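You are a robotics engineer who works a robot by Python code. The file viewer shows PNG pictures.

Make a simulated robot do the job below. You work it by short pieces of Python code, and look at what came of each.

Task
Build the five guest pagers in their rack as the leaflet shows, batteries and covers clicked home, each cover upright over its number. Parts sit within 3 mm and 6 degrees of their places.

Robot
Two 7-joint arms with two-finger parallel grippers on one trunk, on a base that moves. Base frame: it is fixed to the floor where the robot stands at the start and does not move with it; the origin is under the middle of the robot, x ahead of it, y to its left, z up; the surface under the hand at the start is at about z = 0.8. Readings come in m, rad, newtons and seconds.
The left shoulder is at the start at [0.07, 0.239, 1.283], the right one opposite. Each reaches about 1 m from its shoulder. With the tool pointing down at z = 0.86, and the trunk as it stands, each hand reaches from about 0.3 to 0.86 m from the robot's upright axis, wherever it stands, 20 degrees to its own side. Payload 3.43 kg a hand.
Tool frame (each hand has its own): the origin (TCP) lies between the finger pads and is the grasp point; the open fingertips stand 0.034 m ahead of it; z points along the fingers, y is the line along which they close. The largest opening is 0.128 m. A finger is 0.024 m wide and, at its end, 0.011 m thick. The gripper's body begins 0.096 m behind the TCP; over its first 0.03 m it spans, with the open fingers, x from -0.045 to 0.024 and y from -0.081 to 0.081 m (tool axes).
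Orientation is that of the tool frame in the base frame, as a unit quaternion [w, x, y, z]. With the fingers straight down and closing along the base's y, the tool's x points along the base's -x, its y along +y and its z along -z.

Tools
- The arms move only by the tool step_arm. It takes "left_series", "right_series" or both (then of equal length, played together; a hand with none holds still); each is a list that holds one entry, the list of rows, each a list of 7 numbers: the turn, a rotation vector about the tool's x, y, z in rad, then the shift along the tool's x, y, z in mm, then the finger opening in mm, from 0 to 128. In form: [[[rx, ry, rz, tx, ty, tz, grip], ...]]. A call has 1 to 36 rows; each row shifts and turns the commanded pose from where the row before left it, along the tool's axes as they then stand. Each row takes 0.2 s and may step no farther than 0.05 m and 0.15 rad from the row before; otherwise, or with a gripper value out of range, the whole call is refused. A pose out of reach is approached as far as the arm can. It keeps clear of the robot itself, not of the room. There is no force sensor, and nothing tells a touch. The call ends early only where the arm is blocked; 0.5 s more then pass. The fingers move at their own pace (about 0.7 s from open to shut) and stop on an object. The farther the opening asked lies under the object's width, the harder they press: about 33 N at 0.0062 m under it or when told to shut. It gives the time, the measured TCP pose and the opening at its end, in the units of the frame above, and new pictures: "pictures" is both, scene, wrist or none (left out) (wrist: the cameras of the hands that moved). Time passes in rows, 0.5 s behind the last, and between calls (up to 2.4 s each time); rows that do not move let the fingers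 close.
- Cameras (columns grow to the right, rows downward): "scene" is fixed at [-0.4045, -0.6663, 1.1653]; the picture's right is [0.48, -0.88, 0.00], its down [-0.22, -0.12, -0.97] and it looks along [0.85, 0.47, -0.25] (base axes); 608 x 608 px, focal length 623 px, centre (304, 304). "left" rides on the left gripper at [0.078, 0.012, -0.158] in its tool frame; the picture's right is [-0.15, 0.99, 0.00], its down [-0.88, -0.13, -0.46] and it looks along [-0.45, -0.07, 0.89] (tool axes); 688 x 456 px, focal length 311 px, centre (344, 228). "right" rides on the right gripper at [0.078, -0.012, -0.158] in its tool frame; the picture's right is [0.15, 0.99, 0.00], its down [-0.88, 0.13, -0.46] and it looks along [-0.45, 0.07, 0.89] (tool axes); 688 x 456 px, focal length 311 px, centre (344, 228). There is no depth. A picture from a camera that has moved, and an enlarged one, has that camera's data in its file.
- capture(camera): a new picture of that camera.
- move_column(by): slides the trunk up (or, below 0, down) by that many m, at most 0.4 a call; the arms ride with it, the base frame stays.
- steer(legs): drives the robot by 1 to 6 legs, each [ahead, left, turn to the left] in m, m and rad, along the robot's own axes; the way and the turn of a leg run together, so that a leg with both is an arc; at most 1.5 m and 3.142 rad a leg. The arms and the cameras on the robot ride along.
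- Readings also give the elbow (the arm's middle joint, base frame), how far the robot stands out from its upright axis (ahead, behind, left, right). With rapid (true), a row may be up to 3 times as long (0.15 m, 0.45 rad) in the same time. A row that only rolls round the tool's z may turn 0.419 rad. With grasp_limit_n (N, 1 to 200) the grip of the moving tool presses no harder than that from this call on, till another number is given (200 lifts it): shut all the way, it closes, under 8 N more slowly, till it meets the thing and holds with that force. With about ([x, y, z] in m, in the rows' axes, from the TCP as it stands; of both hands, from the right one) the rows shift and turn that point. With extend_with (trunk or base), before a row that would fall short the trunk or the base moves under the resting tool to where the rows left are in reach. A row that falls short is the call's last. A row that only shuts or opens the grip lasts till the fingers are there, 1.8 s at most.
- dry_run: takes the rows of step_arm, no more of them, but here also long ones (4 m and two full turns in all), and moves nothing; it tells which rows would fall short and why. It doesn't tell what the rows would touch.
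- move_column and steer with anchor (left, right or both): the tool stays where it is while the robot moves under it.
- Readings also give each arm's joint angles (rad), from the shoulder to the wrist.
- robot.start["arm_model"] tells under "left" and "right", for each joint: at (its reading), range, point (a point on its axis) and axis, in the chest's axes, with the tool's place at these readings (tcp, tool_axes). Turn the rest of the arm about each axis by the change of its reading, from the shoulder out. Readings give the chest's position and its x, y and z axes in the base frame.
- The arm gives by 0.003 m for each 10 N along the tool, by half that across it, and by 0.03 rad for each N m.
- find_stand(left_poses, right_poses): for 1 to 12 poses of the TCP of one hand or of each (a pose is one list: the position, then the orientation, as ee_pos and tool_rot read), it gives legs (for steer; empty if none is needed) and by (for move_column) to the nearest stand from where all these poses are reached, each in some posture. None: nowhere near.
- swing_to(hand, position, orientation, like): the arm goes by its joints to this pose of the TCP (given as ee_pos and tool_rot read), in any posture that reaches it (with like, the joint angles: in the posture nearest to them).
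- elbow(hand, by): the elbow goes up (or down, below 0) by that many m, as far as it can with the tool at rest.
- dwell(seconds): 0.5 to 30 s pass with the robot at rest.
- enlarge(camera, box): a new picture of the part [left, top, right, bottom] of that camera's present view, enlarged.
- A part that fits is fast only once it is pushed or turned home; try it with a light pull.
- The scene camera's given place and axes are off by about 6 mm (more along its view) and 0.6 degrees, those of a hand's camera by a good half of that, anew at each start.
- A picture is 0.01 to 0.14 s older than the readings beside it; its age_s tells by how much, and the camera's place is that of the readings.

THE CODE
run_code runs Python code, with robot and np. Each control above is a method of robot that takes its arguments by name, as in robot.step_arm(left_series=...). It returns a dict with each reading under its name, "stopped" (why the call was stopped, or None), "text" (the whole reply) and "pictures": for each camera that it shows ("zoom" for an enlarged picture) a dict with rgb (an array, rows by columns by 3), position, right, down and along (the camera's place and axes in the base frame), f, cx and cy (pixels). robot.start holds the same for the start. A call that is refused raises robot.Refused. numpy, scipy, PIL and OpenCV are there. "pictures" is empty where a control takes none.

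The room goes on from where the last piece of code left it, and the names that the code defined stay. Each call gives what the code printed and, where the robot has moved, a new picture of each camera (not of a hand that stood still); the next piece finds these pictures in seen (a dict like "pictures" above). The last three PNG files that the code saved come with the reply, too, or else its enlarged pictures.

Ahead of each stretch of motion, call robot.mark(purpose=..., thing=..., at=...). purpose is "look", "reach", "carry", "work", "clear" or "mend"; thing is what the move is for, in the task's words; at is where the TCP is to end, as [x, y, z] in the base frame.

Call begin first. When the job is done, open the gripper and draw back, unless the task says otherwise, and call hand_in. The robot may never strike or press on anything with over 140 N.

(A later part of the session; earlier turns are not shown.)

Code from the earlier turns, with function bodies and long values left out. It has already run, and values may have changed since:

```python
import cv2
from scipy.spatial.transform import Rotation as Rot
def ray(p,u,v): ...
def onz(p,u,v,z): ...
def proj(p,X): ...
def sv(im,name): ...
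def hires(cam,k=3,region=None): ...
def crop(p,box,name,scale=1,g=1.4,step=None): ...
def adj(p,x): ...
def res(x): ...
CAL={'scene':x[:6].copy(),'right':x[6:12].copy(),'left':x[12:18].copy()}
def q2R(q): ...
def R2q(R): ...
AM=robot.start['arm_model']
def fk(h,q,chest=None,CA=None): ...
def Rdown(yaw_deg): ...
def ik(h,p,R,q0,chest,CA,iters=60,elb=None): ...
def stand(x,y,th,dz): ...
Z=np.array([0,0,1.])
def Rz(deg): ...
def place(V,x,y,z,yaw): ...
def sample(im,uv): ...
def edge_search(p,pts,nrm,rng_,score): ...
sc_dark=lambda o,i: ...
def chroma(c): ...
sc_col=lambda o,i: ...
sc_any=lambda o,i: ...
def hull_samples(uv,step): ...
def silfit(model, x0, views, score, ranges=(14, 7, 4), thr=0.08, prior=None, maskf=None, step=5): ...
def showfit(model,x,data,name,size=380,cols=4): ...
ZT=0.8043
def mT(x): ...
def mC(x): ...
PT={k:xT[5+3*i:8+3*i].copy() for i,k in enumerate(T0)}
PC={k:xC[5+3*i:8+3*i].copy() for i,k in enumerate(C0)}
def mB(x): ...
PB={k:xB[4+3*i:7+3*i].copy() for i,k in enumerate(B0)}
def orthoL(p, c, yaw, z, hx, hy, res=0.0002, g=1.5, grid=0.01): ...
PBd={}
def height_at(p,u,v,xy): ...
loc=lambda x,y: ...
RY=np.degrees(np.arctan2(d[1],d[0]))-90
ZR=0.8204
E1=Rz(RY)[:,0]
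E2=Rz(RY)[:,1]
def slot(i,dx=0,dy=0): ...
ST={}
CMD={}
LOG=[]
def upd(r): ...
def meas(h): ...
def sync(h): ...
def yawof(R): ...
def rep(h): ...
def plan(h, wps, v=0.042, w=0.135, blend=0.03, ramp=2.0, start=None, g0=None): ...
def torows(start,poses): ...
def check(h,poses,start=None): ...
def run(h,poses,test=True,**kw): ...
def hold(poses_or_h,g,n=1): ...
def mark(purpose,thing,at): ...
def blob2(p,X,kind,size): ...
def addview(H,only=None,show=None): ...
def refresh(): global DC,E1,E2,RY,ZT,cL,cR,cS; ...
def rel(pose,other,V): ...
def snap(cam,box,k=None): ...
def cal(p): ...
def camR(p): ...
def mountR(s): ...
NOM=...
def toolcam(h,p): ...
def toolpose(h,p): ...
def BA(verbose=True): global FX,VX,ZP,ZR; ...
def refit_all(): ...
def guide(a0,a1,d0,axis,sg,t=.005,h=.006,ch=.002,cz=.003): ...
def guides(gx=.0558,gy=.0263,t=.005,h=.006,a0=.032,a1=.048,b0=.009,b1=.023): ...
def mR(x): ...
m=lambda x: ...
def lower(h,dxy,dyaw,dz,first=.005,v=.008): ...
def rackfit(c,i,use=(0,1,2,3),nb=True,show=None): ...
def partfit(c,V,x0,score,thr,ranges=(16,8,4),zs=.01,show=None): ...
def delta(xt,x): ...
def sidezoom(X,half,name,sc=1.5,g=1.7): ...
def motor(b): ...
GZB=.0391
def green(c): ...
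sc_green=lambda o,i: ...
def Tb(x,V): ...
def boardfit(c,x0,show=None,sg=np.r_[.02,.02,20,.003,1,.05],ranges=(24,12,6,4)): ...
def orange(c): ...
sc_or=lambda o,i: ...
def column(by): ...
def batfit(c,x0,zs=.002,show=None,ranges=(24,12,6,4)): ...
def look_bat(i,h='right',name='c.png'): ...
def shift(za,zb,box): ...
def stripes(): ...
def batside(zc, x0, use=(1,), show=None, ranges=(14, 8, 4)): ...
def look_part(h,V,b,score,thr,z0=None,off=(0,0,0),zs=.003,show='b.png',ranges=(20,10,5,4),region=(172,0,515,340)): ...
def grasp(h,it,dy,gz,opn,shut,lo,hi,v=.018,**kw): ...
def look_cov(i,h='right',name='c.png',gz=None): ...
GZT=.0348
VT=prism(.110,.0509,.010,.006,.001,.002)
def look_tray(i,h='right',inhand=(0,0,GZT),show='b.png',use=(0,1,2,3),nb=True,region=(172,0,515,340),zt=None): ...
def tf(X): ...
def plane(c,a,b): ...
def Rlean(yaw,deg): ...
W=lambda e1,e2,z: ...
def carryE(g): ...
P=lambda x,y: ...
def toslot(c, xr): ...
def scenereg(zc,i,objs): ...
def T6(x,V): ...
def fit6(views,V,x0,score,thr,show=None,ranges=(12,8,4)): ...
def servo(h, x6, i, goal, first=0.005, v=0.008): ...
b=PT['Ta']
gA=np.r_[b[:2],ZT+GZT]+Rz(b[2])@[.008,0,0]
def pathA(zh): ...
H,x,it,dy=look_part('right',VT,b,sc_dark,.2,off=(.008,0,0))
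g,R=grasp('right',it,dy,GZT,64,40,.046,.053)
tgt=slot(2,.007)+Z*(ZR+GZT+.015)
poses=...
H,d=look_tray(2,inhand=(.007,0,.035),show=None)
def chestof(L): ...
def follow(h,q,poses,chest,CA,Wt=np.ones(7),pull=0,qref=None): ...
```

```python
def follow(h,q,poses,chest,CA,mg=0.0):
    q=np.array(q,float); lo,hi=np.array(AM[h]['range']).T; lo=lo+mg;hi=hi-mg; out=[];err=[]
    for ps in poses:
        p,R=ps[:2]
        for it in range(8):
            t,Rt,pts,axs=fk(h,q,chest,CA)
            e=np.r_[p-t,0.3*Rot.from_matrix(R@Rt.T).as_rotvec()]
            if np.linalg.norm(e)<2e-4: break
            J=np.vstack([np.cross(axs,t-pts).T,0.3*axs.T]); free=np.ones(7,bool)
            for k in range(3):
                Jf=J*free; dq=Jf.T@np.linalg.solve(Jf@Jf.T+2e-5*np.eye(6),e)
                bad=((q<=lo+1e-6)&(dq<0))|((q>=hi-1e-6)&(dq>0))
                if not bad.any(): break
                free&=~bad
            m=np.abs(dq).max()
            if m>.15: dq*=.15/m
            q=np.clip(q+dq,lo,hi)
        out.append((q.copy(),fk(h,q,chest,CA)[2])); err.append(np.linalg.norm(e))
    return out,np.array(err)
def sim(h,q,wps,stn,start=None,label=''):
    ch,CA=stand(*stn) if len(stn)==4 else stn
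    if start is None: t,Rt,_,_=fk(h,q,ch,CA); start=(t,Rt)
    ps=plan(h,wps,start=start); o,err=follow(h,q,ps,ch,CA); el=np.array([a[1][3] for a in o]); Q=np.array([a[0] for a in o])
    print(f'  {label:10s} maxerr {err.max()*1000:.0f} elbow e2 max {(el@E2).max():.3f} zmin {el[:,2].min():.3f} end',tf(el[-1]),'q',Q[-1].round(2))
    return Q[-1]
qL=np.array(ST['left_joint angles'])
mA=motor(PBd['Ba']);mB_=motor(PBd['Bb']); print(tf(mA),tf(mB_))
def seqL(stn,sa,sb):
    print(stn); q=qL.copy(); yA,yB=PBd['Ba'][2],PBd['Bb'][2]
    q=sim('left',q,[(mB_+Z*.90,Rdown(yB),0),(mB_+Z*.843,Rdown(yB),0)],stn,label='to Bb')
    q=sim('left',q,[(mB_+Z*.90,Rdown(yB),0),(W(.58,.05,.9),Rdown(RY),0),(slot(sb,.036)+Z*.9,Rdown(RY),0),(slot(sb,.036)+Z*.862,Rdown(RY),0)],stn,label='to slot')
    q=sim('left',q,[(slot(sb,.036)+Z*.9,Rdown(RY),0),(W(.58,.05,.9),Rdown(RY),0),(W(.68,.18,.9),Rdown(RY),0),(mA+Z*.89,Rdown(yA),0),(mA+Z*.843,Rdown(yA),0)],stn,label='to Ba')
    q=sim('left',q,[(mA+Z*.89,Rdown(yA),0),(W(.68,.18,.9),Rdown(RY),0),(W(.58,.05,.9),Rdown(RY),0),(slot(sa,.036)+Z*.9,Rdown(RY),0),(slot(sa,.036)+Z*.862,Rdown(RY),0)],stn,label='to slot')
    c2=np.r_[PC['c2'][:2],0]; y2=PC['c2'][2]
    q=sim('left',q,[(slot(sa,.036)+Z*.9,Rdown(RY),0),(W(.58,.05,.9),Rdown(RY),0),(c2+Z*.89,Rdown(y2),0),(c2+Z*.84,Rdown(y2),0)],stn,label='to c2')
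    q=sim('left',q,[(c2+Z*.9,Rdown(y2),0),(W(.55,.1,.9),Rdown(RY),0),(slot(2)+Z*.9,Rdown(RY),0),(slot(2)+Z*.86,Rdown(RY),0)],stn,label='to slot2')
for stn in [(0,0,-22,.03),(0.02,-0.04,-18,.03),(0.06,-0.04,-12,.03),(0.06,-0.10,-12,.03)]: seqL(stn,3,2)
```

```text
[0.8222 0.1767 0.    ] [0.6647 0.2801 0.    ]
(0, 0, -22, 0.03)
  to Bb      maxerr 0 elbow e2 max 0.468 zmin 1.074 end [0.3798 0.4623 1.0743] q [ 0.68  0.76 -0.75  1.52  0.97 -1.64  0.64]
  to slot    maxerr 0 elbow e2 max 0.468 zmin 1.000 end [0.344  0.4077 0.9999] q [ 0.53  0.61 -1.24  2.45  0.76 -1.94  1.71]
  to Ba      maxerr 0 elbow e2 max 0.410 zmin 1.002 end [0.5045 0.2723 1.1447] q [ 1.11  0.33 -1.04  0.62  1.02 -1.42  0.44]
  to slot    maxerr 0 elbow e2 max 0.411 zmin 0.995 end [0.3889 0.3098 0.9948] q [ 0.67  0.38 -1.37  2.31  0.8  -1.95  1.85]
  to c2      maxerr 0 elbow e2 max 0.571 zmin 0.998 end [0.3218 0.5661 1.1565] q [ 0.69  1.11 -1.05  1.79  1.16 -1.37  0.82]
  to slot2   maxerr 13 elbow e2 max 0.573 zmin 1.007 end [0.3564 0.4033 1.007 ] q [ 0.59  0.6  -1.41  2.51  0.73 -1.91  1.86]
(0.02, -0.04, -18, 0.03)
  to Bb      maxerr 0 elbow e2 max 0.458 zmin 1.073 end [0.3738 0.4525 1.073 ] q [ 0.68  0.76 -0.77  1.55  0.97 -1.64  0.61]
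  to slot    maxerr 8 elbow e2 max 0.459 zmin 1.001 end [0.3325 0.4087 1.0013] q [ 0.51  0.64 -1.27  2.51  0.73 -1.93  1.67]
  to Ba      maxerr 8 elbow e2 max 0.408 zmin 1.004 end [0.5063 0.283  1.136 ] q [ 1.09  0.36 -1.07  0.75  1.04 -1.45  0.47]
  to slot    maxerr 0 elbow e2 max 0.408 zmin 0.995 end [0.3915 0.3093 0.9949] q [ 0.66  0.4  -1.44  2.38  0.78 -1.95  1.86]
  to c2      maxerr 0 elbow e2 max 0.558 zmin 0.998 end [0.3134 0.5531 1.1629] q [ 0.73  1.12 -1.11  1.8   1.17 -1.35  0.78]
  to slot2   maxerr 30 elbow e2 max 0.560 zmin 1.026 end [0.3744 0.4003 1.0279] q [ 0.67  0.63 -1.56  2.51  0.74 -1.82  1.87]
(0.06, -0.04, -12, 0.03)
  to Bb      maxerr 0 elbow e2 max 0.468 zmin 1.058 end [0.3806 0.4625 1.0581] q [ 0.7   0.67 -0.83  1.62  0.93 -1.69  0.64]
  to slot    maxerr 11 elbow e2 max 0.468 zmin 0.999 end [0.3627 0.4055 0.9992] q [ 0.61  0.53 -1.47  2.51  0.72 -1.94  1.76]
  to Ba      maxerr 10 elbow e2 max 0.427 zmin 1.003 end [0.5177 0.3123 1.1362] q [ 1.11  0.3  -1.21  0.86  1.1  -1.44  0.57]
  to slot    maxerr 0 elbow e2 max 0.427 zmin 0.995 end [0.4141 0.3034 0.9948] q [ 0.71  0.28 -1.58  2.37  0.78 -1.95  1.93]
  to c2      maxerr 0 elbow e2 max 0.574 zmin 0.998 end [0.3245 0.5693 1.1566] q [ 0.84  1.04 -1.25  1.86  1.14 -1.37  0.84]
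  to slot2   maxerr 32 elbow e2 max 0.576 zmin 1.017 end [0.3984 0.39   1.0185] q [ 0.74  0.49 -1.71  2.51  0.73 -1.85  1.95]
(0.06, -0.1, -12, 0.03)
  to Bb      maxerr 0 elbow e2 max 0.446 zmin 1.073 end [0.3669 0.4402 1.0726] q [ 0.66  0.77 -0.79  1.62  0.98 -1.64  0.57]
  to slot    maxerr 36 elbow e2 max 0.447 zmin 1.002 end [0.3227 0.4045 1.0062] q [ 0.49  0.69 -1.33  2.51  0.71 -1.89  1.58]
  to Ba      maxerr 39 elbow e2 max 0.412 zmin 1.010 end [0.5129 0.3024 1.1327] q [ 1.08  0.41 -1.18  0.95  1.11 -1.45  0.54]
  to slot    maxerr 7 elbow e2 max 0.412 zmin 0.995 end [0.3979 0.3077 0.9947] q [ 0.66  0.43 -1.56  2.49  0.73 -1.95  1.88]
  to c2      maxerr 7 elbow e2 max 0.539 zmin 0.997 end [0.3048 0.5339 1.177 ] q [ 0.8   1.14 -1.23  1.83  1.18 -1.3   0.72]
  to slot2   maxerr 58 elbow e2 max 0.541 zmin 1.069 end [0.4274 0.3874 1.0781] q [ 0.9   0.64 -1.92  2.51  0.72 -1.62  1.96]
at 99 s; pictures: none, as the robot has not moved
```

```python
def family(h,p,R,stn,q0=None,mg=.08):
    ch,CA=stand(*stn); lo,hi=np.array(AM[h]['range']).T; q,e,_=ik(h,p,R,AM[h]['at'] if q0 is None else q0,ch,CA,100)
    if e>1e-3: return []
    out=[]
    for sg in(1,-1):
        qq=q.copy(); prev=None
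        for k in range(90):
            t,Rt,pts,axs=fk(h,qq,ch,CA); J=np.vstack([np.cross(axs,t-pts).T,0.3*axs.T])
            if (qq>lo+mg).all() and (qq<hi-mg).all(): out.append((qq.copy(),pts[3]))
            if (qq<lo-.1).any() or (qq>hi+.1).any(): break
            n=np.linalg.svd(J)[2][-1]
            n=n*np.sign(n@prev) if prev is not None else n*sg*np.sign(n[2]); prev=n
            qq=qq+n*.07
            for it in range(2):
                t,Rt,pts,axs=fk(h,qq,ch,CA); J=np.vstack([np.cross(axs,t-pts).T,0.3*axs.T])
                qq=qq+np.linalg.pinv(J)@np.r_[p-t,0.3*Rot.from_matrix(R@Rt.T).as_rotvec()]
    return out
c2=np.r_[PC['c2'][:2],0];c5=np.r_[PC['c5'][:2],0]
LT={'Ba':(mA+Z*.843,-9),'Bb':(mB_+Z*.843,-12),'Bb up':(mB_+Z*.89,-12),'c2':(c2+Z*.84,-10),'c2 up':(c2+Z*.88,-10),'c5':(c5+Z*.84,-2),'mid':(W(.5,.1,.9),-12),'s2':(slot(2)+Z*.86,-12),'s2 up':(slot(2)+Z*.89,-12),'s3b':(slot(3,.036)+Z*.88,-12),'s4b':(slot(4,.036)+Z*.88,-12),'s5':(slot(5)+Z*.88,-12)}
for stn in [(0,0,-24,.05),(0,0,-24,.15)]:
    print(stn)
    for k,(p,y) in LT.items():
        F=family('left',p,Rdown(y),stn)
        if not F: print('  ',k,'none'); continue
        lowF=[f for f in F if f[1][2]<1.2] or F
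        b=min(lowF,key=lambda f:f[1]@E2); print('  ',k,tf(b[1]),b[0].round(2))
```

```text
(0, 0, -24, 0.05)
   Ba [0.5095 0.1109 1.1895] [ 1.23 -0.14  1.62  0.63 -1.45 -1.25 -0.25]
   Bb [0.4134 0.0543 1.0666] [ 0.84 -0.31  1.13  1.51 -0.88 -1.67 -0.8 ]
   Bb up [0.3668 0.4139 1.0382] [ 0.51  0.62 -0.32  1.59  0.73 -1.91  0.49]
   c2 [0.467  0.043  1.1529] [ 1.13 -0.32  1.73  1.78 -1.1  -1.38 -1.29]
   c2 up [0.2723 0.4782 1.0234] [ 0.2   0.73 -0.08  1.84  0.79 -1.92  0.5 ]
   c5 [0.5117 0.1315 1.1814] [ 1.22 -0.09  1.66  0.94 -1.35 -1.27 -0.51]
   mid [0.3772 0.3996 1.0381] [ 0.57  0.62 -0.84  2.1   0.89 -1.93  1.27]
   s2 none
   s2 up none
   s3b [0.5261 0.2519 1.1971] [ 1.27  0.33 -2.04  2.33  0.97 -1.38  2.33]
   s4b [0.5206 0.169  1.1874] [ 1.25  0.14 -1.95  2.14  1.07 -1.4   2.31]
   s5 [0.4965 0.0674 1.195 ] [ 1.27 -0.1  -1.95  1.95  1.16 -1.37  2.36]
(0, 0, -24, 0.15)
   Ba none
   Bb [0.4393 0.0572 1.1966] [ 0.97 -0.3   1.57  1.29 -1.05 -1.26 -0.86]
   Bb up [0.4203 0.0519 1.1761] [ 0.89 -0.32  1.31  1.41 -0.94 -1.48 -0.82]
   c2 [0.4366 0.066  1.1871] [ 0.96 -0.28  1.71  1.57 -0.96 -1.29 -1.17]
   c2 up [0.4372 0.0553 1.195 ] [ 0.97 -0.31  1.64  1.66 -0.97 -1.39 -1.19]
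   c5 [0.4796 0.2087 1.198 ] [ 0.96  0.07  1.19  0.56 -0.9  -1.26 -0.23]
   mid [0.2722 0.3333 1.0462] [ 0.24  0.37 -0.52  1.92  0.47 -1.93  0.85]
   s2 [-0.0458  0.1275  1.0463] [-0.44 -0.29 -0.1   2.25 -0.31 -1.81  0.1 ]
   s2 up [-0.0396  0.1257  1.0442] [-0.42 -0.29 -0.13  2.32 -0.33 -1.91  0.1 ]
   s3b [0.01   0.0973 1.0352] [-0.29 -0.32 -0.29  2.12 -0.4  -1.9   0.28]
   s4b [0.0514 0.088  1.0289] [-0.17 -0.3  -0.51  1.94 -0.37 -1.92  0.57]
   s5 [0.0838 0.072  1.0304] [-0.07 -0.31 -0.76  1.77 -0.29 -1.92  0.88]
at 99 s; pictures: none, as the robot has not moved
```

```python
for L in LOG[::6]: print(L['t'],L['stands out'],L['robot x, y, heading'])
def campose(h,pos,R,f=311.4,cx=344,cy=228):
    t,Rm=NOM[h]; Rc=R@Rm; return adj(dict(position=np.array(pos)+R@t,right=Rc[:,0],down=Rc[:,1],along=Rc[:,2],f=f,cx=cx,cy=cy),CAL[h])
def at(t): 
    L=min(LOG,key=lambda L:abs(L['t']-t)); return campose('right',L['right_ee_pos'],q2R(L['right_tool_rot']))
cb=at(26.8); cb2=at(28.6); print('base edge near battery',[[onz(cb,*uv,z)[:2].round(3) for uv in((598,2),(563,45),(575,2))] for z in(.1,.2,.3)])
c4=at(81.3)
for nm,uv in (('column front-right edge',(309,280)),('column rear-right edge',(350,280)),('dark face left',(283,290)),('left leg',(195,265))):
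    o,dd=ray(c4,*uv); print(nm,[(o+dd*(xx-o[0])/dd[0]).round(3) for xx in(.28,0,-.1,-.2,-.3)])
print(robot.find_stand(right_poses=[[*map(float,mA+Z*.843),*map(float,R2q(Rdown(-9)))],[*map(float,c5+Z*.84),*map(float,R2q(Rdown(-2)))]])['text'])
z=snap('scene',[0,400,208,608]); crop(z,[0,0,608,608],'a.png',1.5,2.2,50)
z=snap('right',[344,0,688,228]); crop(z,[0,0,688,456],'b.png',1.5,2.2,50)
```

```text
0.0 [0.79, 0.299, 0.352, 0.602] [-0.0021, 0.0004, 0.002]
11.7 [0.79, 0.299, 0.354, 0.303] [-0.0021, 0.0004, 0.002]
26.8 [0.79, 0.299, 0.354, 0.316] [-0.0021, 0.0004, 0.002]
35.1 [0.79, 0.299, 0.353, 0.303] [-0.0021, 0.0004, 0.002]
42.2 [0.79, 0.299, 0.353, 0.302] [-0.0021, 0.0004, 0.002]
55.2 [0.79, 0.299, 0.353, 0.302] [-0.0021, 0.0004, 0.002]
67.0 [0.79, 0.299, 0.352, 0.463] [-0.0021, 0.0004, 0.002]
83.1 [0.79, 0.299, 0.352, 0.569] [-0.0021, 0.0004, 0.002]
base edge near battery [[array([-0.279,  0.209]), array([-0.203,  0.282]), array([-0.225,  0.195])], [array([-0.21 ,  0.208]), array([-0.142,  0.273]), array([-0.162,  0.195])], [array([-0.142,  0.206]), array([-0.082,  0.264]), array([-0.1  ,  0.195])]]
column front-right edge [array([ 0.28 , -0.141,  0.901]), array([ 0.   , -0.073,  0.779]), array([-0.1  , -0.049,  0.735]), array([-0.2  , -0.025,  0.692]), array([-0.3  , -0.   ,  0.648])]
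column rear-right edge [array([ 0.28 , -0.164,  0.9  ]), array([ 0.   , -0.136,  0.777]), array([-0.1  , -0.127,  0.733]), array([-0.2  , -0.117,  0.689]), array([-0.3  , -0.107,  0.645])]
dark face left [array([ 0.28 , -0.128,  0.908]), array([ 0.   , -0.035,  0.797]), array([-0.1  , -0.002,  0.757]), array([-0.2  ,  0.031,  0.718]), array([-0.3  ,  0.064,  0.678])]
left leg [array([ 0.28 , -0.072,  0.894]), array([-0.   ,  0.12 ,  0.759]), array([-0.1  ,  0.189,  0.711]), array([-0.2  ,  0.258,  0.662]), array([-0.3  ,  0.326,  0.614])]
legs: [[0.0, 0.0, 1.047]]
by: -0.2
at 99 s; pictures: scene, a.png, b.png
```

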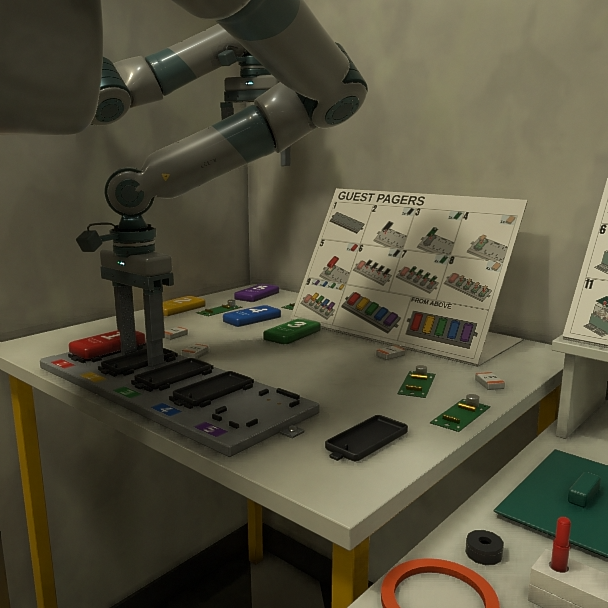

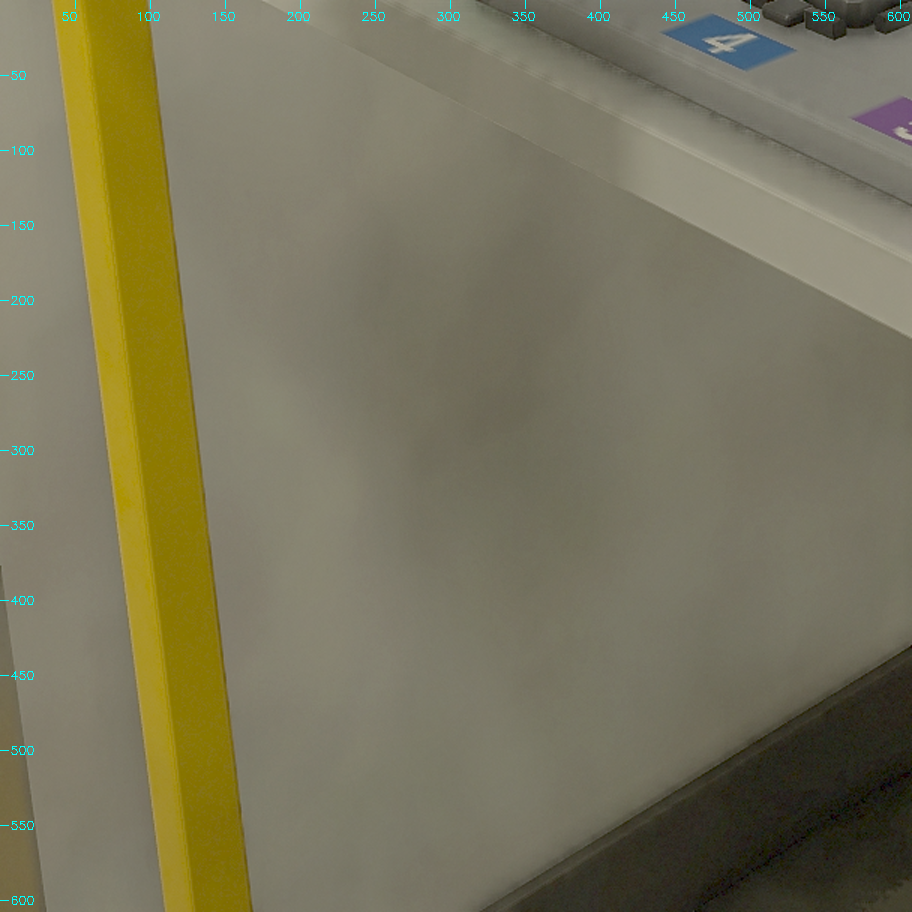

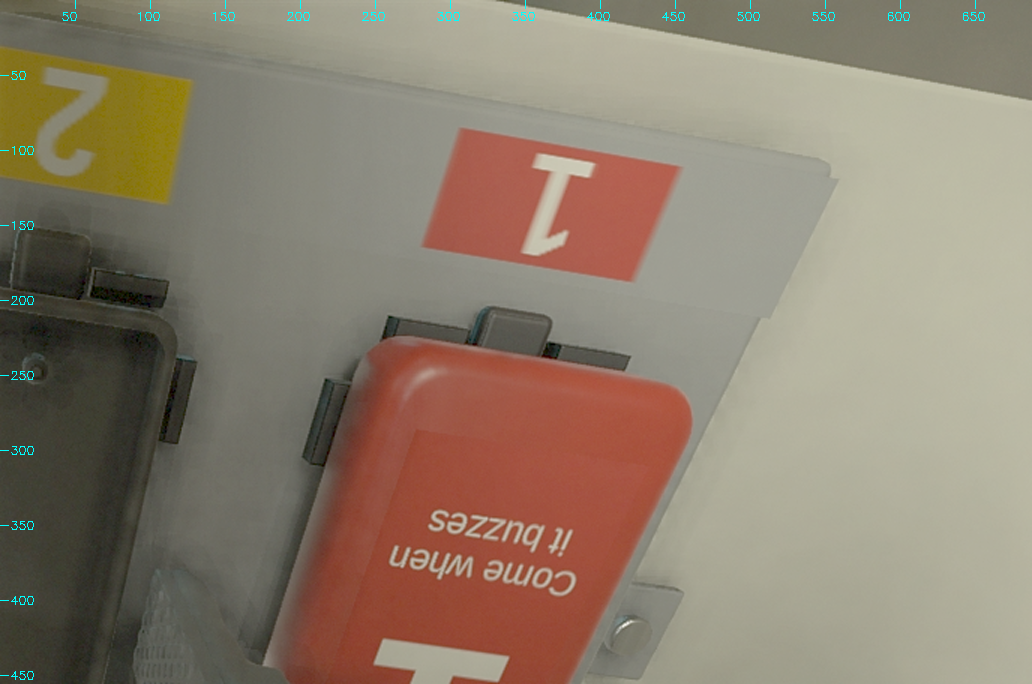

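```python
def emu(wps,th,trunk):
    dz=trunk-(ST['chest position'][2]-1.2813); M=Rz(-th)
    w=[(M@a[0]-Z*dz,M@a[1],60) for a in wps]; p,R=CMD['right']
    pre=[(p+Z*.03,R,60),(np.array([.42,-.2,.86]),Rdown(-12-th/2),60)]
    t=check('right',plan('right',pre+w)); return t[:200] if 'every row' not in t else 'ok'
c3=np.r_[PC['c3'][:2],0];c4_=np.r_[PC['c4'][:2],0]
def dn(p,y,z,h=.03): return [(p+Z*(z+h),Rdown(y)),(p+Z*z,Rdown(y))]
TT={'Ba':dn(mA,-9,.842),'c5':dn(c5,-2,.839),'c2':dn(c2,-10,.839),'s2':dn(slot(2,-.005),RY,.855,.035),'s3':dn(slot(3,-.005),RY,.855,.035),'s4':dn(slot(4,-.005),RY,.855,.035),'s5':dn(slot(5,-.005),RY,.855,.035),'bat5':dn(np.r_[PB['bat5'][:2],0],40,.84)}
for th,tr in((40,.17),(40,.11),(50,.17)):
    print(th,tr)
    for k,w in TT.items(): print('  ',k,emu(w,th,tr))
```

```text
40 0.17
   Ba ok
   c5 right hand would fall short: row 18 (row 18: the arm is stretched; short by 0.007 m and 0.0 rad; the last pose is in reach with the trunk moved by -0.15 m; with extend_with the robot looks for a place
   c2 ok
   s2 ok
   s3 right hand would fall short: row 15 (row 15: joint 5 at its end (1 is at the shoulder); short by 0.011 m and 0.0 rad; another posture of the arm reaches the last pose; with extend_with the robot looks
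   s4 right hand would fall short: row 14, 15, 16 (row 14: joint 5 at its end (1 is at the shoulder); short by 0.008 m and 0.0 rad; another posture of the arm reaches the last pose; with extend_with the rob
   s5 right hand would fall short: row 15, 16, 17, 18, 19 (row 15: joint 4, 5 at its end (1 is at the shoulder); short by 0.037 m and 0.035 rad; another posture of the arm reaches the last pose; with extend
   bat5 ok
40 0.11
   Ba ok
   c5 ok
   c2 ok
   s2 ok
   s3 right hand would fall short: row 13 (row 13: joint 4 at its end (1 is at the shoulder); short by 0.037 m and 0.052 rad; another posture of the arm reaches the last pose; with extend_with the robot loo
   s4 right hand would fall short: row 13, 14, 15 (row 13: joint 4 at its end (1 is at the shoulder); short by 0.029 m and 0.035 rad; the last pose is in reach with the trunk moved by 0.05 m; with extend_wi
   s5 right hand would fall short: row 13, 14, 15, 16, 17 (row 13: joint 4 at its end (1 is at the shoulder); short by 0.021 m and 0.017 rad; another posture of the arm reaches the last pose; with extend_wi
   bat5 ok
50 0.17
   Ba ok
   c5 ok
   c2 ok
   s2 ok
   s3 right hand would fall short: row 14, 15 (row 14: joint 5 at its end (1 is at the shoulder); short by 0.017 m and 0.017 rad; another posture of the arm reaches the last pose; with extend_with the robot
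   s4 right hand would fall short: row 14, 15, 16, 17 (row 14: joint 5 at its end (1 is at the shoulder); short by 0.018 m and 0.017 rad; another posture of the arm reaches the last pose; with extend_with t
   s5 right hand would fall short: row 15, 16, 17, 18, 19, 20 (row 15: joint 4, 5 at its end (1 is at the shoulder); short by 0.043 m and 0.035 rad; another posture of the arm reaches the last pose; with ex
   bat5 right hand would fall short: row 21, 22, 23, 24, 25 (row 21: joint 3, 5 at its end (1 is at the shoulder); short by 0.021 m and 0.017 rad; another posture of the arm reaches the last pose; with extend
at 99 s; pictures: scene
```

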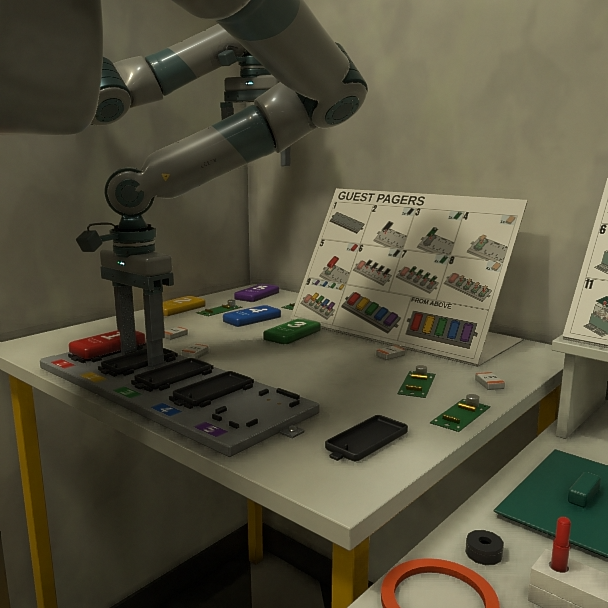

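```python
column(.03)
b=PT['Td']; g=np.r_[b[:2],ZT+GZT]; mark('reach','tray for pager 5',g); p,R=CMD['right']
poses=plan('right',[(W(.345,-.12,.888),Rdown(RY),64),(g+Z*.046,Rdown(b[2]),64),(g+Z*.028,Rdown(b[2]),64,.02)],blend=.06)
r=run('right',poses)
H,x,it,dy=look_part('right',VT,b,sc_dark,.2)
```

```text
t=104.2 right pos [ 0.2542 -0.3934  0.8657] yaw -14.59 z [ 0.002  -0.0003 -1.    ] grip 0.0642 | meas-cmd mm [ 0.6  1.  -0.3] rot [-0.01 -0.11 -0.1 ]
   q [1.002, 1.304, -2.112, 2.299, -2.567, 0.976, -1.513] elbow [0.1786, -0.646, 1.3193] chest [0.0048, -0.0028, 1.4065] stopped None
fit [  0.2535  -0.3947 -14.4652   0.8029] res 0.29 in tool [ 0.726  -1.2625 63.6309] dyaw 0.13
at 104 s; pictures: scene, right, left, b.png
```

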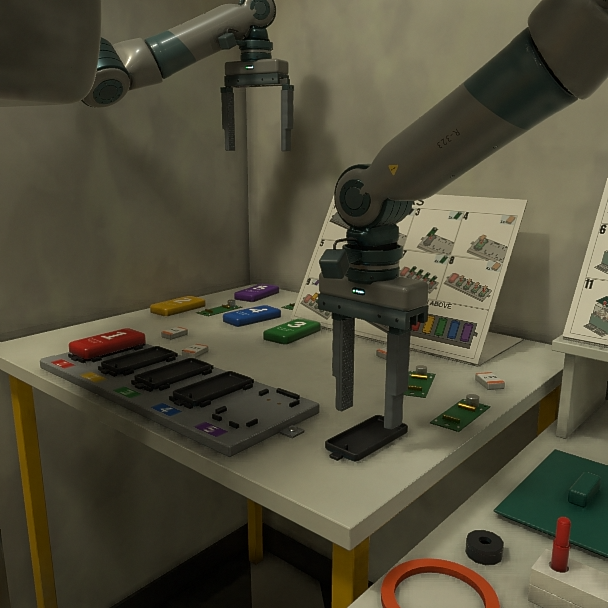

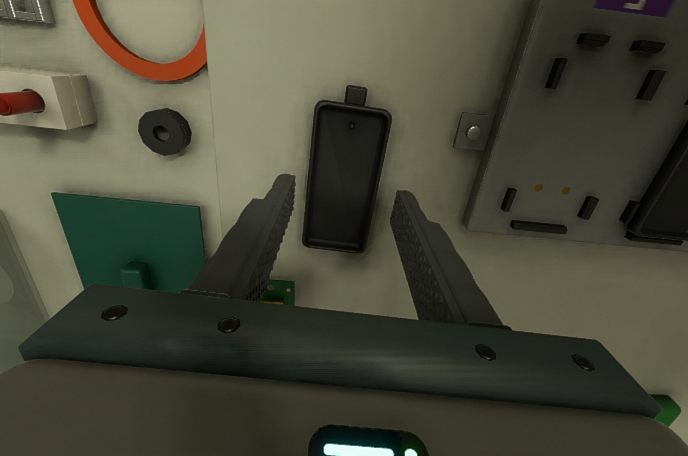

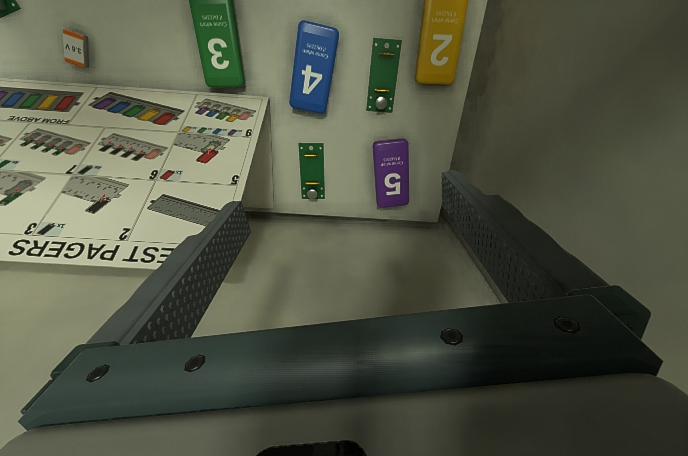

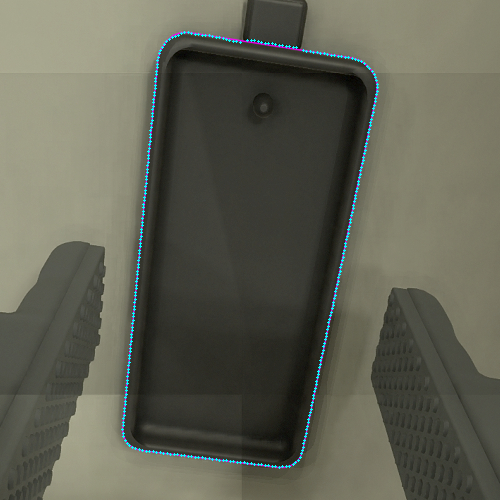

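```python
g,R=grasp('right',it,dy,GZT,64,40,.046,.053)
tgt=slot(5)+Z*(ZR+GZT+.015); mark('carry','tray for pager 5',tgt-Z*.015)
poses=plan('right',[(g+Z*.042,R,40,.025),(tgt+Z*.011,Rdown(RY),40,.035),(tgt,Rdown(RY),40,.015)],blend=.02)
r=run('right',poses)
H,d=look_tray(5)
```

```text
t=105.8 right pos [ 0.2531 -0.394   0.8377] yaw -14.59 z [ 0.0022  0.0017 -1.    ] grip 0.0501 | meas-cmd mm [0.6 1.4 0.5] rot [ 0.1  -0.13 -0.23]
   q [0.944, 1.255, -2.108, 2.224, -2.609, 0.929, -1.48] elbow [0.1891, -0.6369, 1.2988] chest [0.005, -0.0028, 1.4065] stopped None
t=108.0 right pos [ 0.2389 -0.2399  0.8662] yaw -12.52 z [ 0.0022  0.0018 -1.    ] grip 0.0501 | meas-cmd mm [-0.9  2.2 -2.7] rot [ 0.1  -0.13 -0.19]
   q [0.885, 0.899, -2.046, 2.419, -2.651, 1.342, -1.148] elbow [0.2824, -0.5552, 1.2104] chest [0.005, -0.0023, 1.4062] stopped None
res 0.71 0.50 tray-slot [ 0.194   1.2924 14.3877 -0.1208] in tool [-0.6179  0.088  34.8976]
at 108 s; pictures: scene, right, c.png, b.png
```

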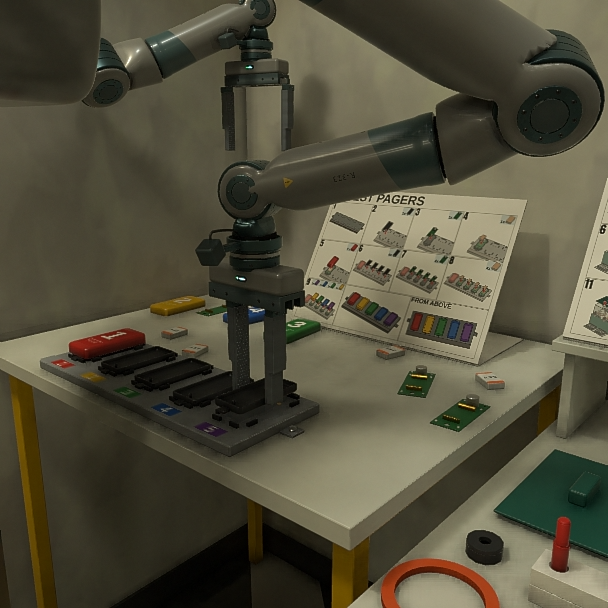

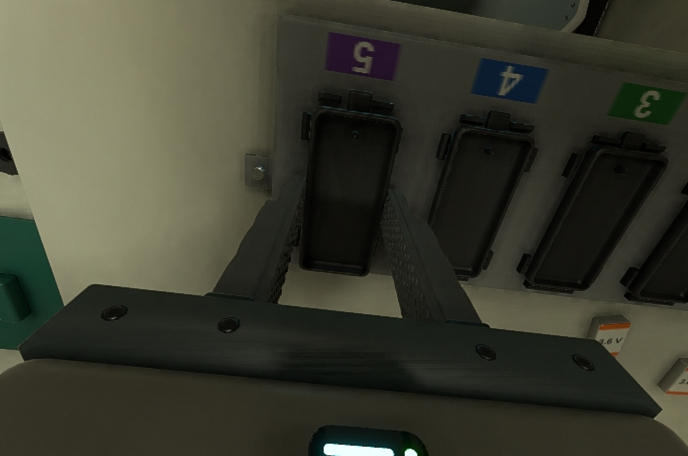

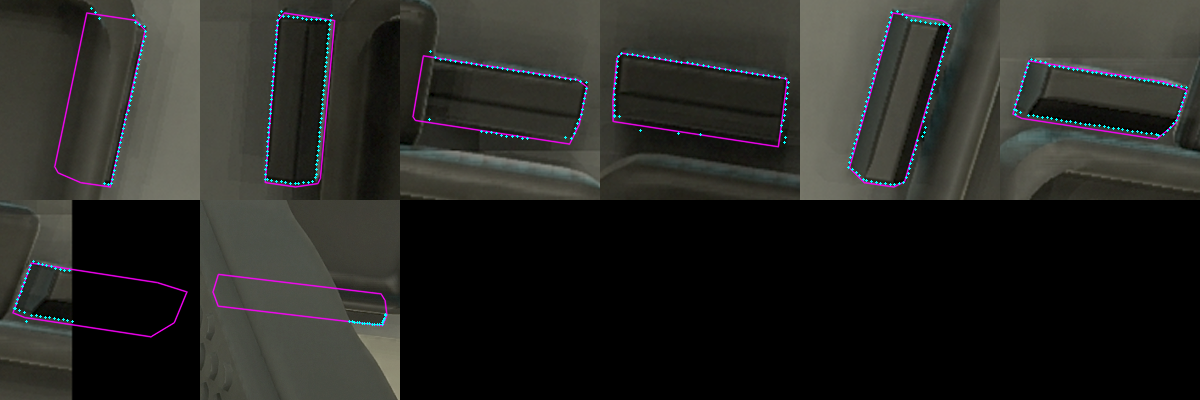

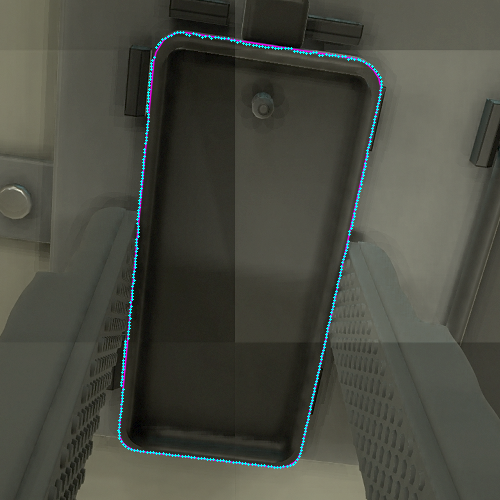

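```python
r=run('right',lower('right',(-.0002,-.0015),.12,.0147))
H,d=look_tray(5,show=None); z=sidezoom(slot(5)+Z*(ZR+.01),65,'a.png')
assert abs(d[0])<1.3 and abs(d[1])<1.2 and d[2]<1.5
p,R=CMD['right']; mark('clear','tray for pager 5',p+Z*.03); r=run('right',hold('right',62,1),test=False)
b=PBd['Be']; g=motor(b)+Z*(ZT+GZB); mark('reach','board for pager 5',g)
poses=plan('right',[(p+Z*.028+E1*.002,R,62,.02),(g+Z*.042,Rdown(b[2]),34),(g+Z*.022,Rdown(b[2]),34,.02)],blend=.012)
r=run('right',poses)
def look_board(b,h='right',show='b.png'):
    H=hires(h,4,[172,0,515,340]); c=cal(H); x,e,n=boardfit(c,np.r_[b[:3],ZT],show,sg=np.r_[.02,.02,20,.003,.05,.05])
    pt,Rt=toolpose(h,H); it=Rt.T@(motor(x)+Z*x[3]-pt); dy=(x[2]-yawof(Rt)+180)%360-180
    print('fit',x[:4],'res %.2f'%e,n,'motor in tool',it*1000,'dyaw %.2f'%dy); return H,x,it,dy
H,x,it,dy=look_board(b)
```

```text
t=109.2 right pos [ 0.2401 -0.2424  0.8533] yaw -12.52 z [ 0.0022  0.0018 -1.    ] grip 0.0501 | meas-cmd mm [ 0.8  1.1 -0.9] rot [ 0.1  -0.13 -0.31]
   q [0.867, 0.894, -2.047, 2.381, -2.667, 1.312, -1.157] elbow [0.2806, -0.5551, 1.2067] chest [0.0054, -0.0019, 1.4059] stopped None
res 0.78 0.55 tray-slot [ 1.3027  0.1311 -0.1829 -0.1005] in tool [-1.1087  0.1794 35.5992]
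Traceback (most recent call last):
  File "code73", line 4, in <module>
    assert abs(d[0])<1.3 and abs(d[1])<1.2 and d[2]<1.5
           ^^^^^^^^^^^^^^^^^^^^^^^^^^^^^^^^^^^^^^^^^^^^
AssertionError
at 109 s; pictures: scene, right, a.png
```

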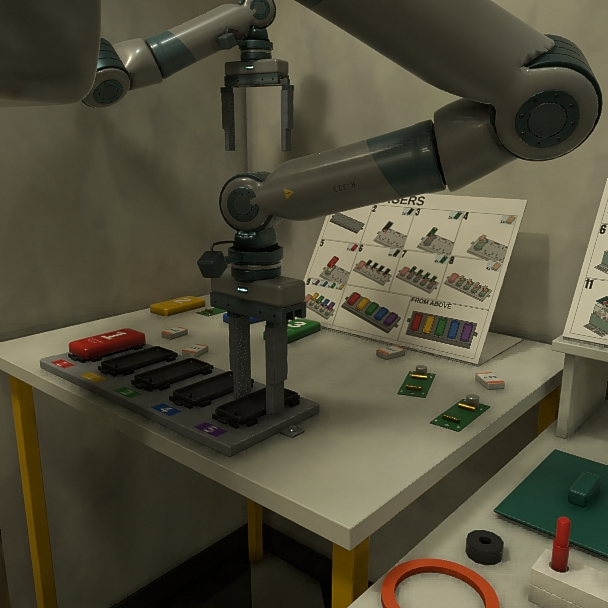

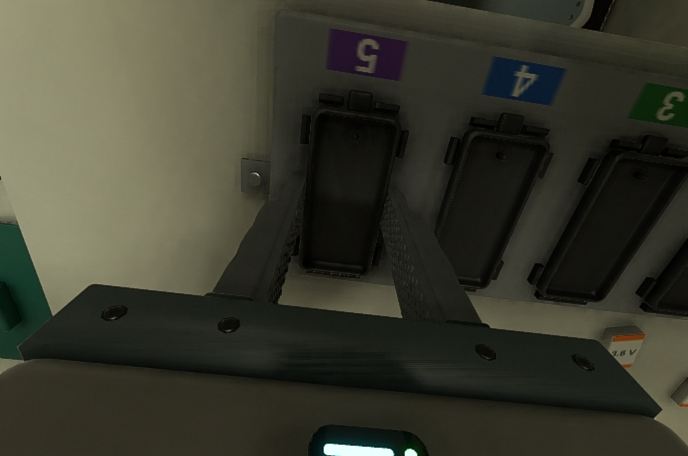

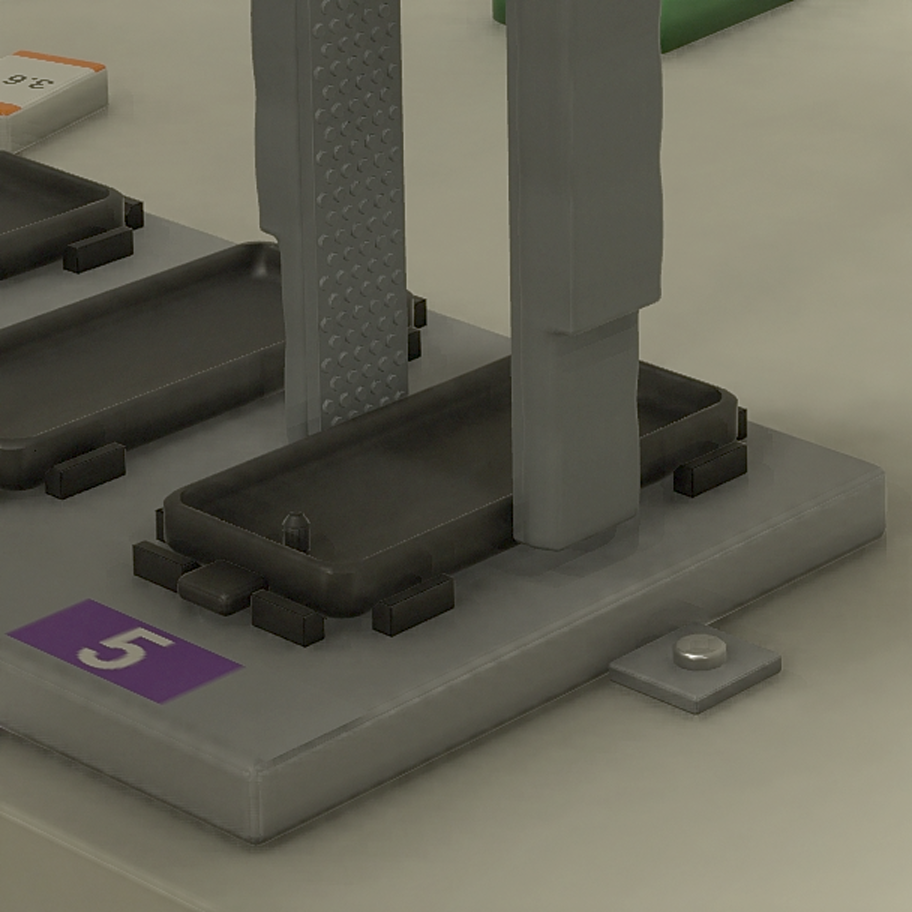

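```python
p,R=CMD['right']; mark('clear','tray for pager 5',p+Z*.03); r=run('right',hold('right',62,1),test=False)
b=PBd['Be']; g=motor(b)+Z*(ZT+GZB); mark('reach','board for pager 5',g)
poses=plan('right',[(p+Z*.028+E1*.002,R,62,.02),(g+Z*.042,Rdown(b[2]),34),(g+Z*.022,Rdown(b[2]),34,.02)],blend=.012)
r=run('right',poses)
def look_board(b,h='right',show='b.png'):
    H=hires(h,4,[172,0,515,340]); c=cal(H); x,e,n=boardfit(c,np.r_[b[:3],ZT],show,sg=np.r_[.02,.02,20,.003,.05,.05])
    pt,Rt=toolpose(h,H); it=Rt.T@(motor(x)+Z*x[3]-pt); dy=(x[2]-yawof(Rt)+180)%360-180
    print('fit',x[:4],'res %.2f'%e,n,'motor in tool',it*1000,'dyaw %.2f'%dy); return H,x,it,dy
H,x,it,dy=look_board(b)
TRAY={}; ims=[]
for i in(2,3,4,5):
    zc=cal(sidezoom(slot(i)+Z*(ZR+.005),58,None)); m=lambda x:[place(VT,*(slot(i,x[0],x[1])[:2]),ZR+x[3],RY+x[2])]
    xx,dat,e=silfit(m,np.zeros(4),[(zc,0)],sc_dark,ranges=(8,5,3),thr=.12,prior=lambda x:x/np.r_[.002,.002,2,.00005]); TRAY[i]=xx; print(i,xx*[1e3,1e3,1,1e3],e); ims.append(showfit(m,xx,dat,None,500))
sv(np.vstack([np.hstack(ims[:2]),np.hstack(ims[2:])]),'a.png')
```

```text
t=109.8 right pos [ 0.2399 -0.2413  0.8533] yaw -12.52 z [ 0.0002  0.002  -1.    ] grip 0.062 | meas-cmd mm [ 0.6  2.2 -0.9] rot [ 0.11 -0.01 -0.31]
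   q [0.866, 0.895, -2.047, 2.379, -2.669, 1.309, -1.159] elbow [0.282, -0.558, 1.203] chest [0.0053, -0.0019, 1.4059] stopped None
t=112.6 right pos [ 0.4214 -0.4809  0.8648] yaw -10.44 z [ 0.0022  0.0018 -1.    ] grip 0.0342 | meas-cmd mm [0.2 1.9 0.5] rot [ 0.1  -0.12 -0.12]
   q [1.216, 1.234, -2.035, 1.845, -1.988, 0.853, -2.162] elbow [0.2236, -0.6318, 1.3326] chest [0.0052, -0.0021, 1.4049] stopped None
fit [  0.3863  -0.4761 -10.2845   0.805 ] res 0.20 6 motor in tool [ 1.5961 -1.5833 60.8591] dyaw 0.07
2 [0.5417 2.3296 0.0007 0.0075] 0.337105666291291
3 [ 0.4335  2.0471 -0.1467  0.0059] 0.30975137508794737
4 [ 0.7895  0.9902 -0.182   0.0081] 0.19872775158069336
5 [ 1.4658  1.2454  0.0732 -0.0182] 0.17314749075048952
at 113 s; pictures: scene, right, b.png, a.png
```

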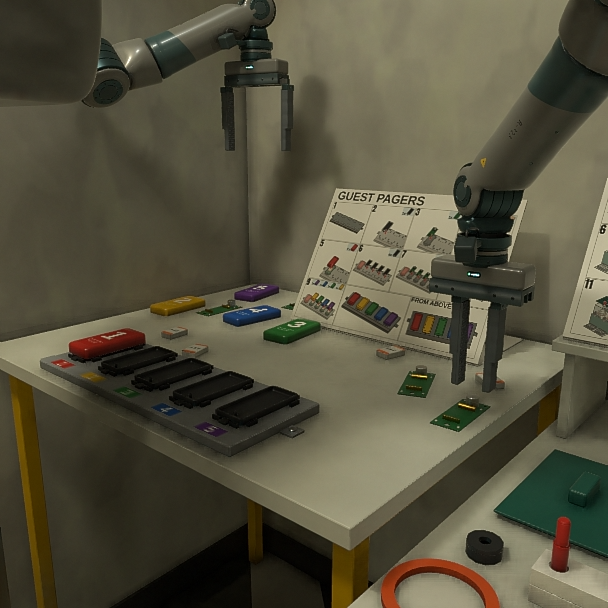

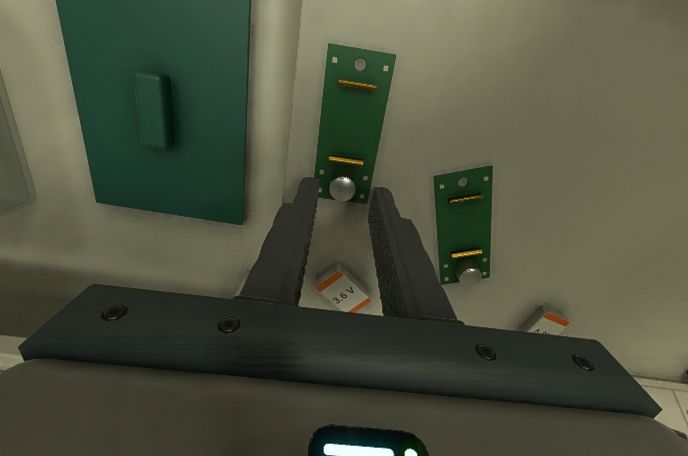

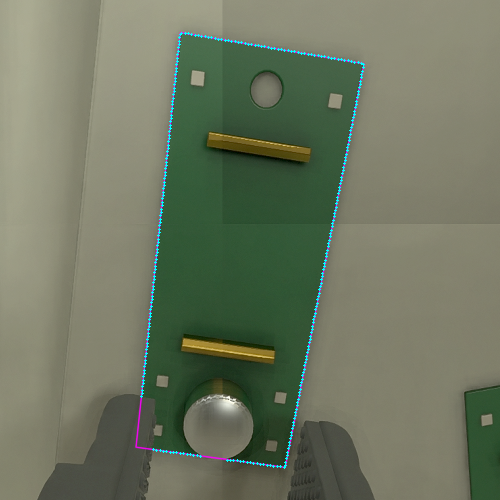

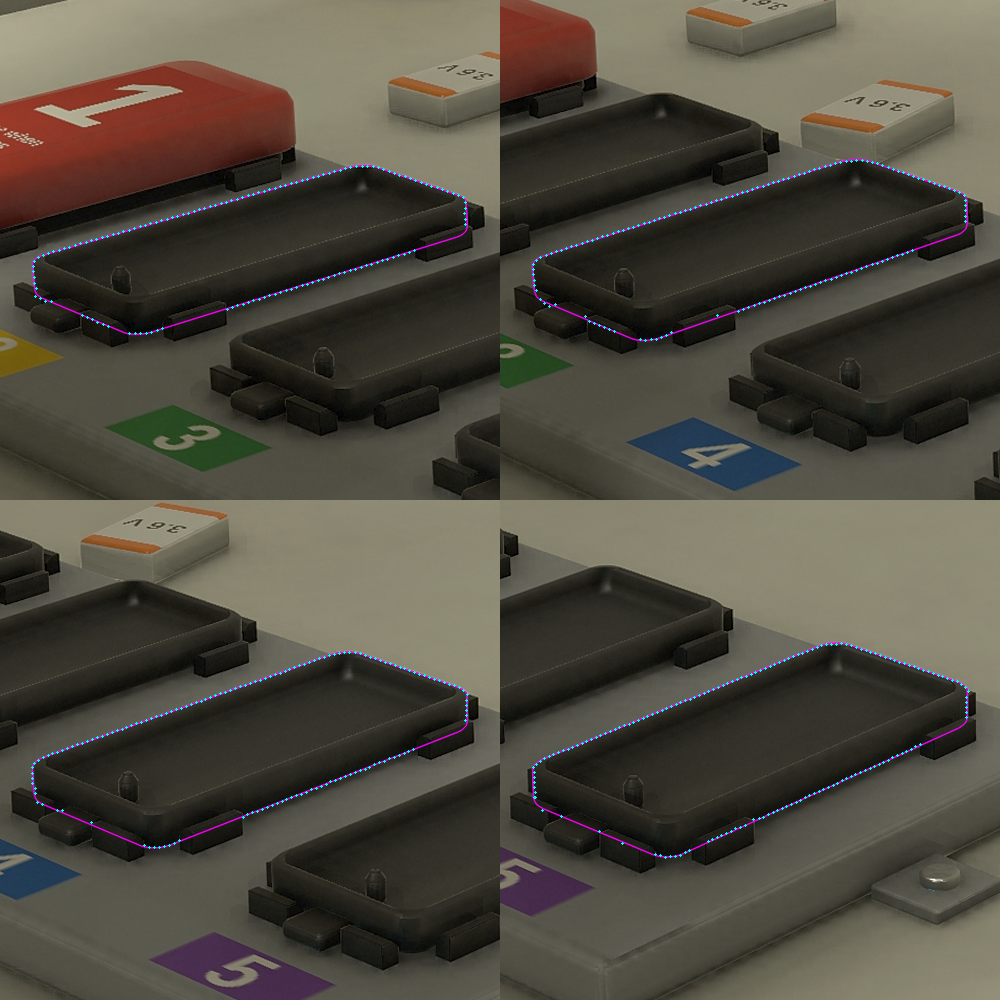

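```python
TOFF={2:(0,.001),3:(0,.0009),4:(0,-.0002),5:(.0009,.0001)}
g,R=grasp('right',it,dy,GZB,30,11,.014,.02,v=.015)
def tgtB(i): return slot(i,.036+TOFF[i][0],TOFF[i][1])+Z*(ZR+GZB+.019)
tgt=tgtB(5); mark('carry','board for pager 5',tgt-Z*.015)
poses=plan('right',[(g+Z*.048,R,11,.025),(tgt+Z*.011,Rdown(RY),11,.04),(tgt,Rdown(RY),11,.015)],blend=.02)
r=run('right',poses)
def look_bh(i,zb=.019,name='a.png'):
    H=hires('right',4,[172,0,515,340]); c=cal(H); pt,Rt=toolpose('right',H); xr,e2=rackfit(c,i)
    m0=pt+Rt@[.036,0,GZB]; xb,e,n=boardfit(c,np.r_[m0[:2],yawof(Rt),m0[2]],'b.png')
    t0=np.r_[xr[:2]+(E1*TOFF[i][0]+E2*TOFF[i][1])[:2],xr[2],xr[3]]
    xt,e3=partfit(c,VT,t0,sc_dark,.12,ranges=(7,4),zs=.0001)
    d=delta(xb,xt); print('res %.2f %.2f %.2f'%(e2,e,e3),n,'pitch %.2f'%xb[4],'board-slot',delta(xb,xr),'tray-slot',delta(xt,xr),'board-tray',d)
    im=crop(H,[950,50,1850,1050],None,1,2.0)
    for X,col in((place(np.array([[-.042,0,.0111]]),xt[0],xt[1],xt[3],xt[2])[0],(255,0,255)),(Tb(xb,np.array([[-.042,0,.0016]]))[0],(0,255,255))):
        u,v=proj(c,X)-[950,50]; cv2.drawMarker(im,(int(u),int(v)),col,0,9,1)
    sv(im,name); return H,d,delta(xb,xr)
H,d,ds=look_bh(5)
```

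```text
t=114.1 right pos [ 0.4183 -0.4817  0.8434] yaw -10.44 z [ 0.004  -0.0004 -1.    ] grip 0.0166 | meas-cmd mm [-1.   2.4  0.9] rot [-0.02 -0.23 -0.19]
   q [1.201, 1.201, -2.075, 1.803, -2.009, 0.798, -2.14] elbow [0.2323, -0.6293, 1.324] chest [0.0055, -0.0021, 1.4048] stopped None
t=117.6 right pos [ 0.2753 -0.249   0.8766] yaw -12.52 z [ 0.004  -0.0004 -1.    ] grip 0.0164 | meas-cmd mm [-0.6  0.8 -0.6] rot [-0.02 -0.23 -0.19]
   q [0.984, 0.92, -2.042, 2.393, -2.55, 1.29, -1.206] elbow [0.2959, -0.5629, 1.2354] chest [0.005, -0.0015, 1.4023] stopped None
res 0.36 0.15 0.28 2 pitch -0.27 board-slot [ 1.0467  0.4693 18.808  -0.3058] tray-slot [ 0.7088  0.1052 -0.0686  0.1943] board-tray [ 0.3379  0.3641 18.8765 -0.5001]
at 118 s; pictures: scene, right, b.png, a.png
```

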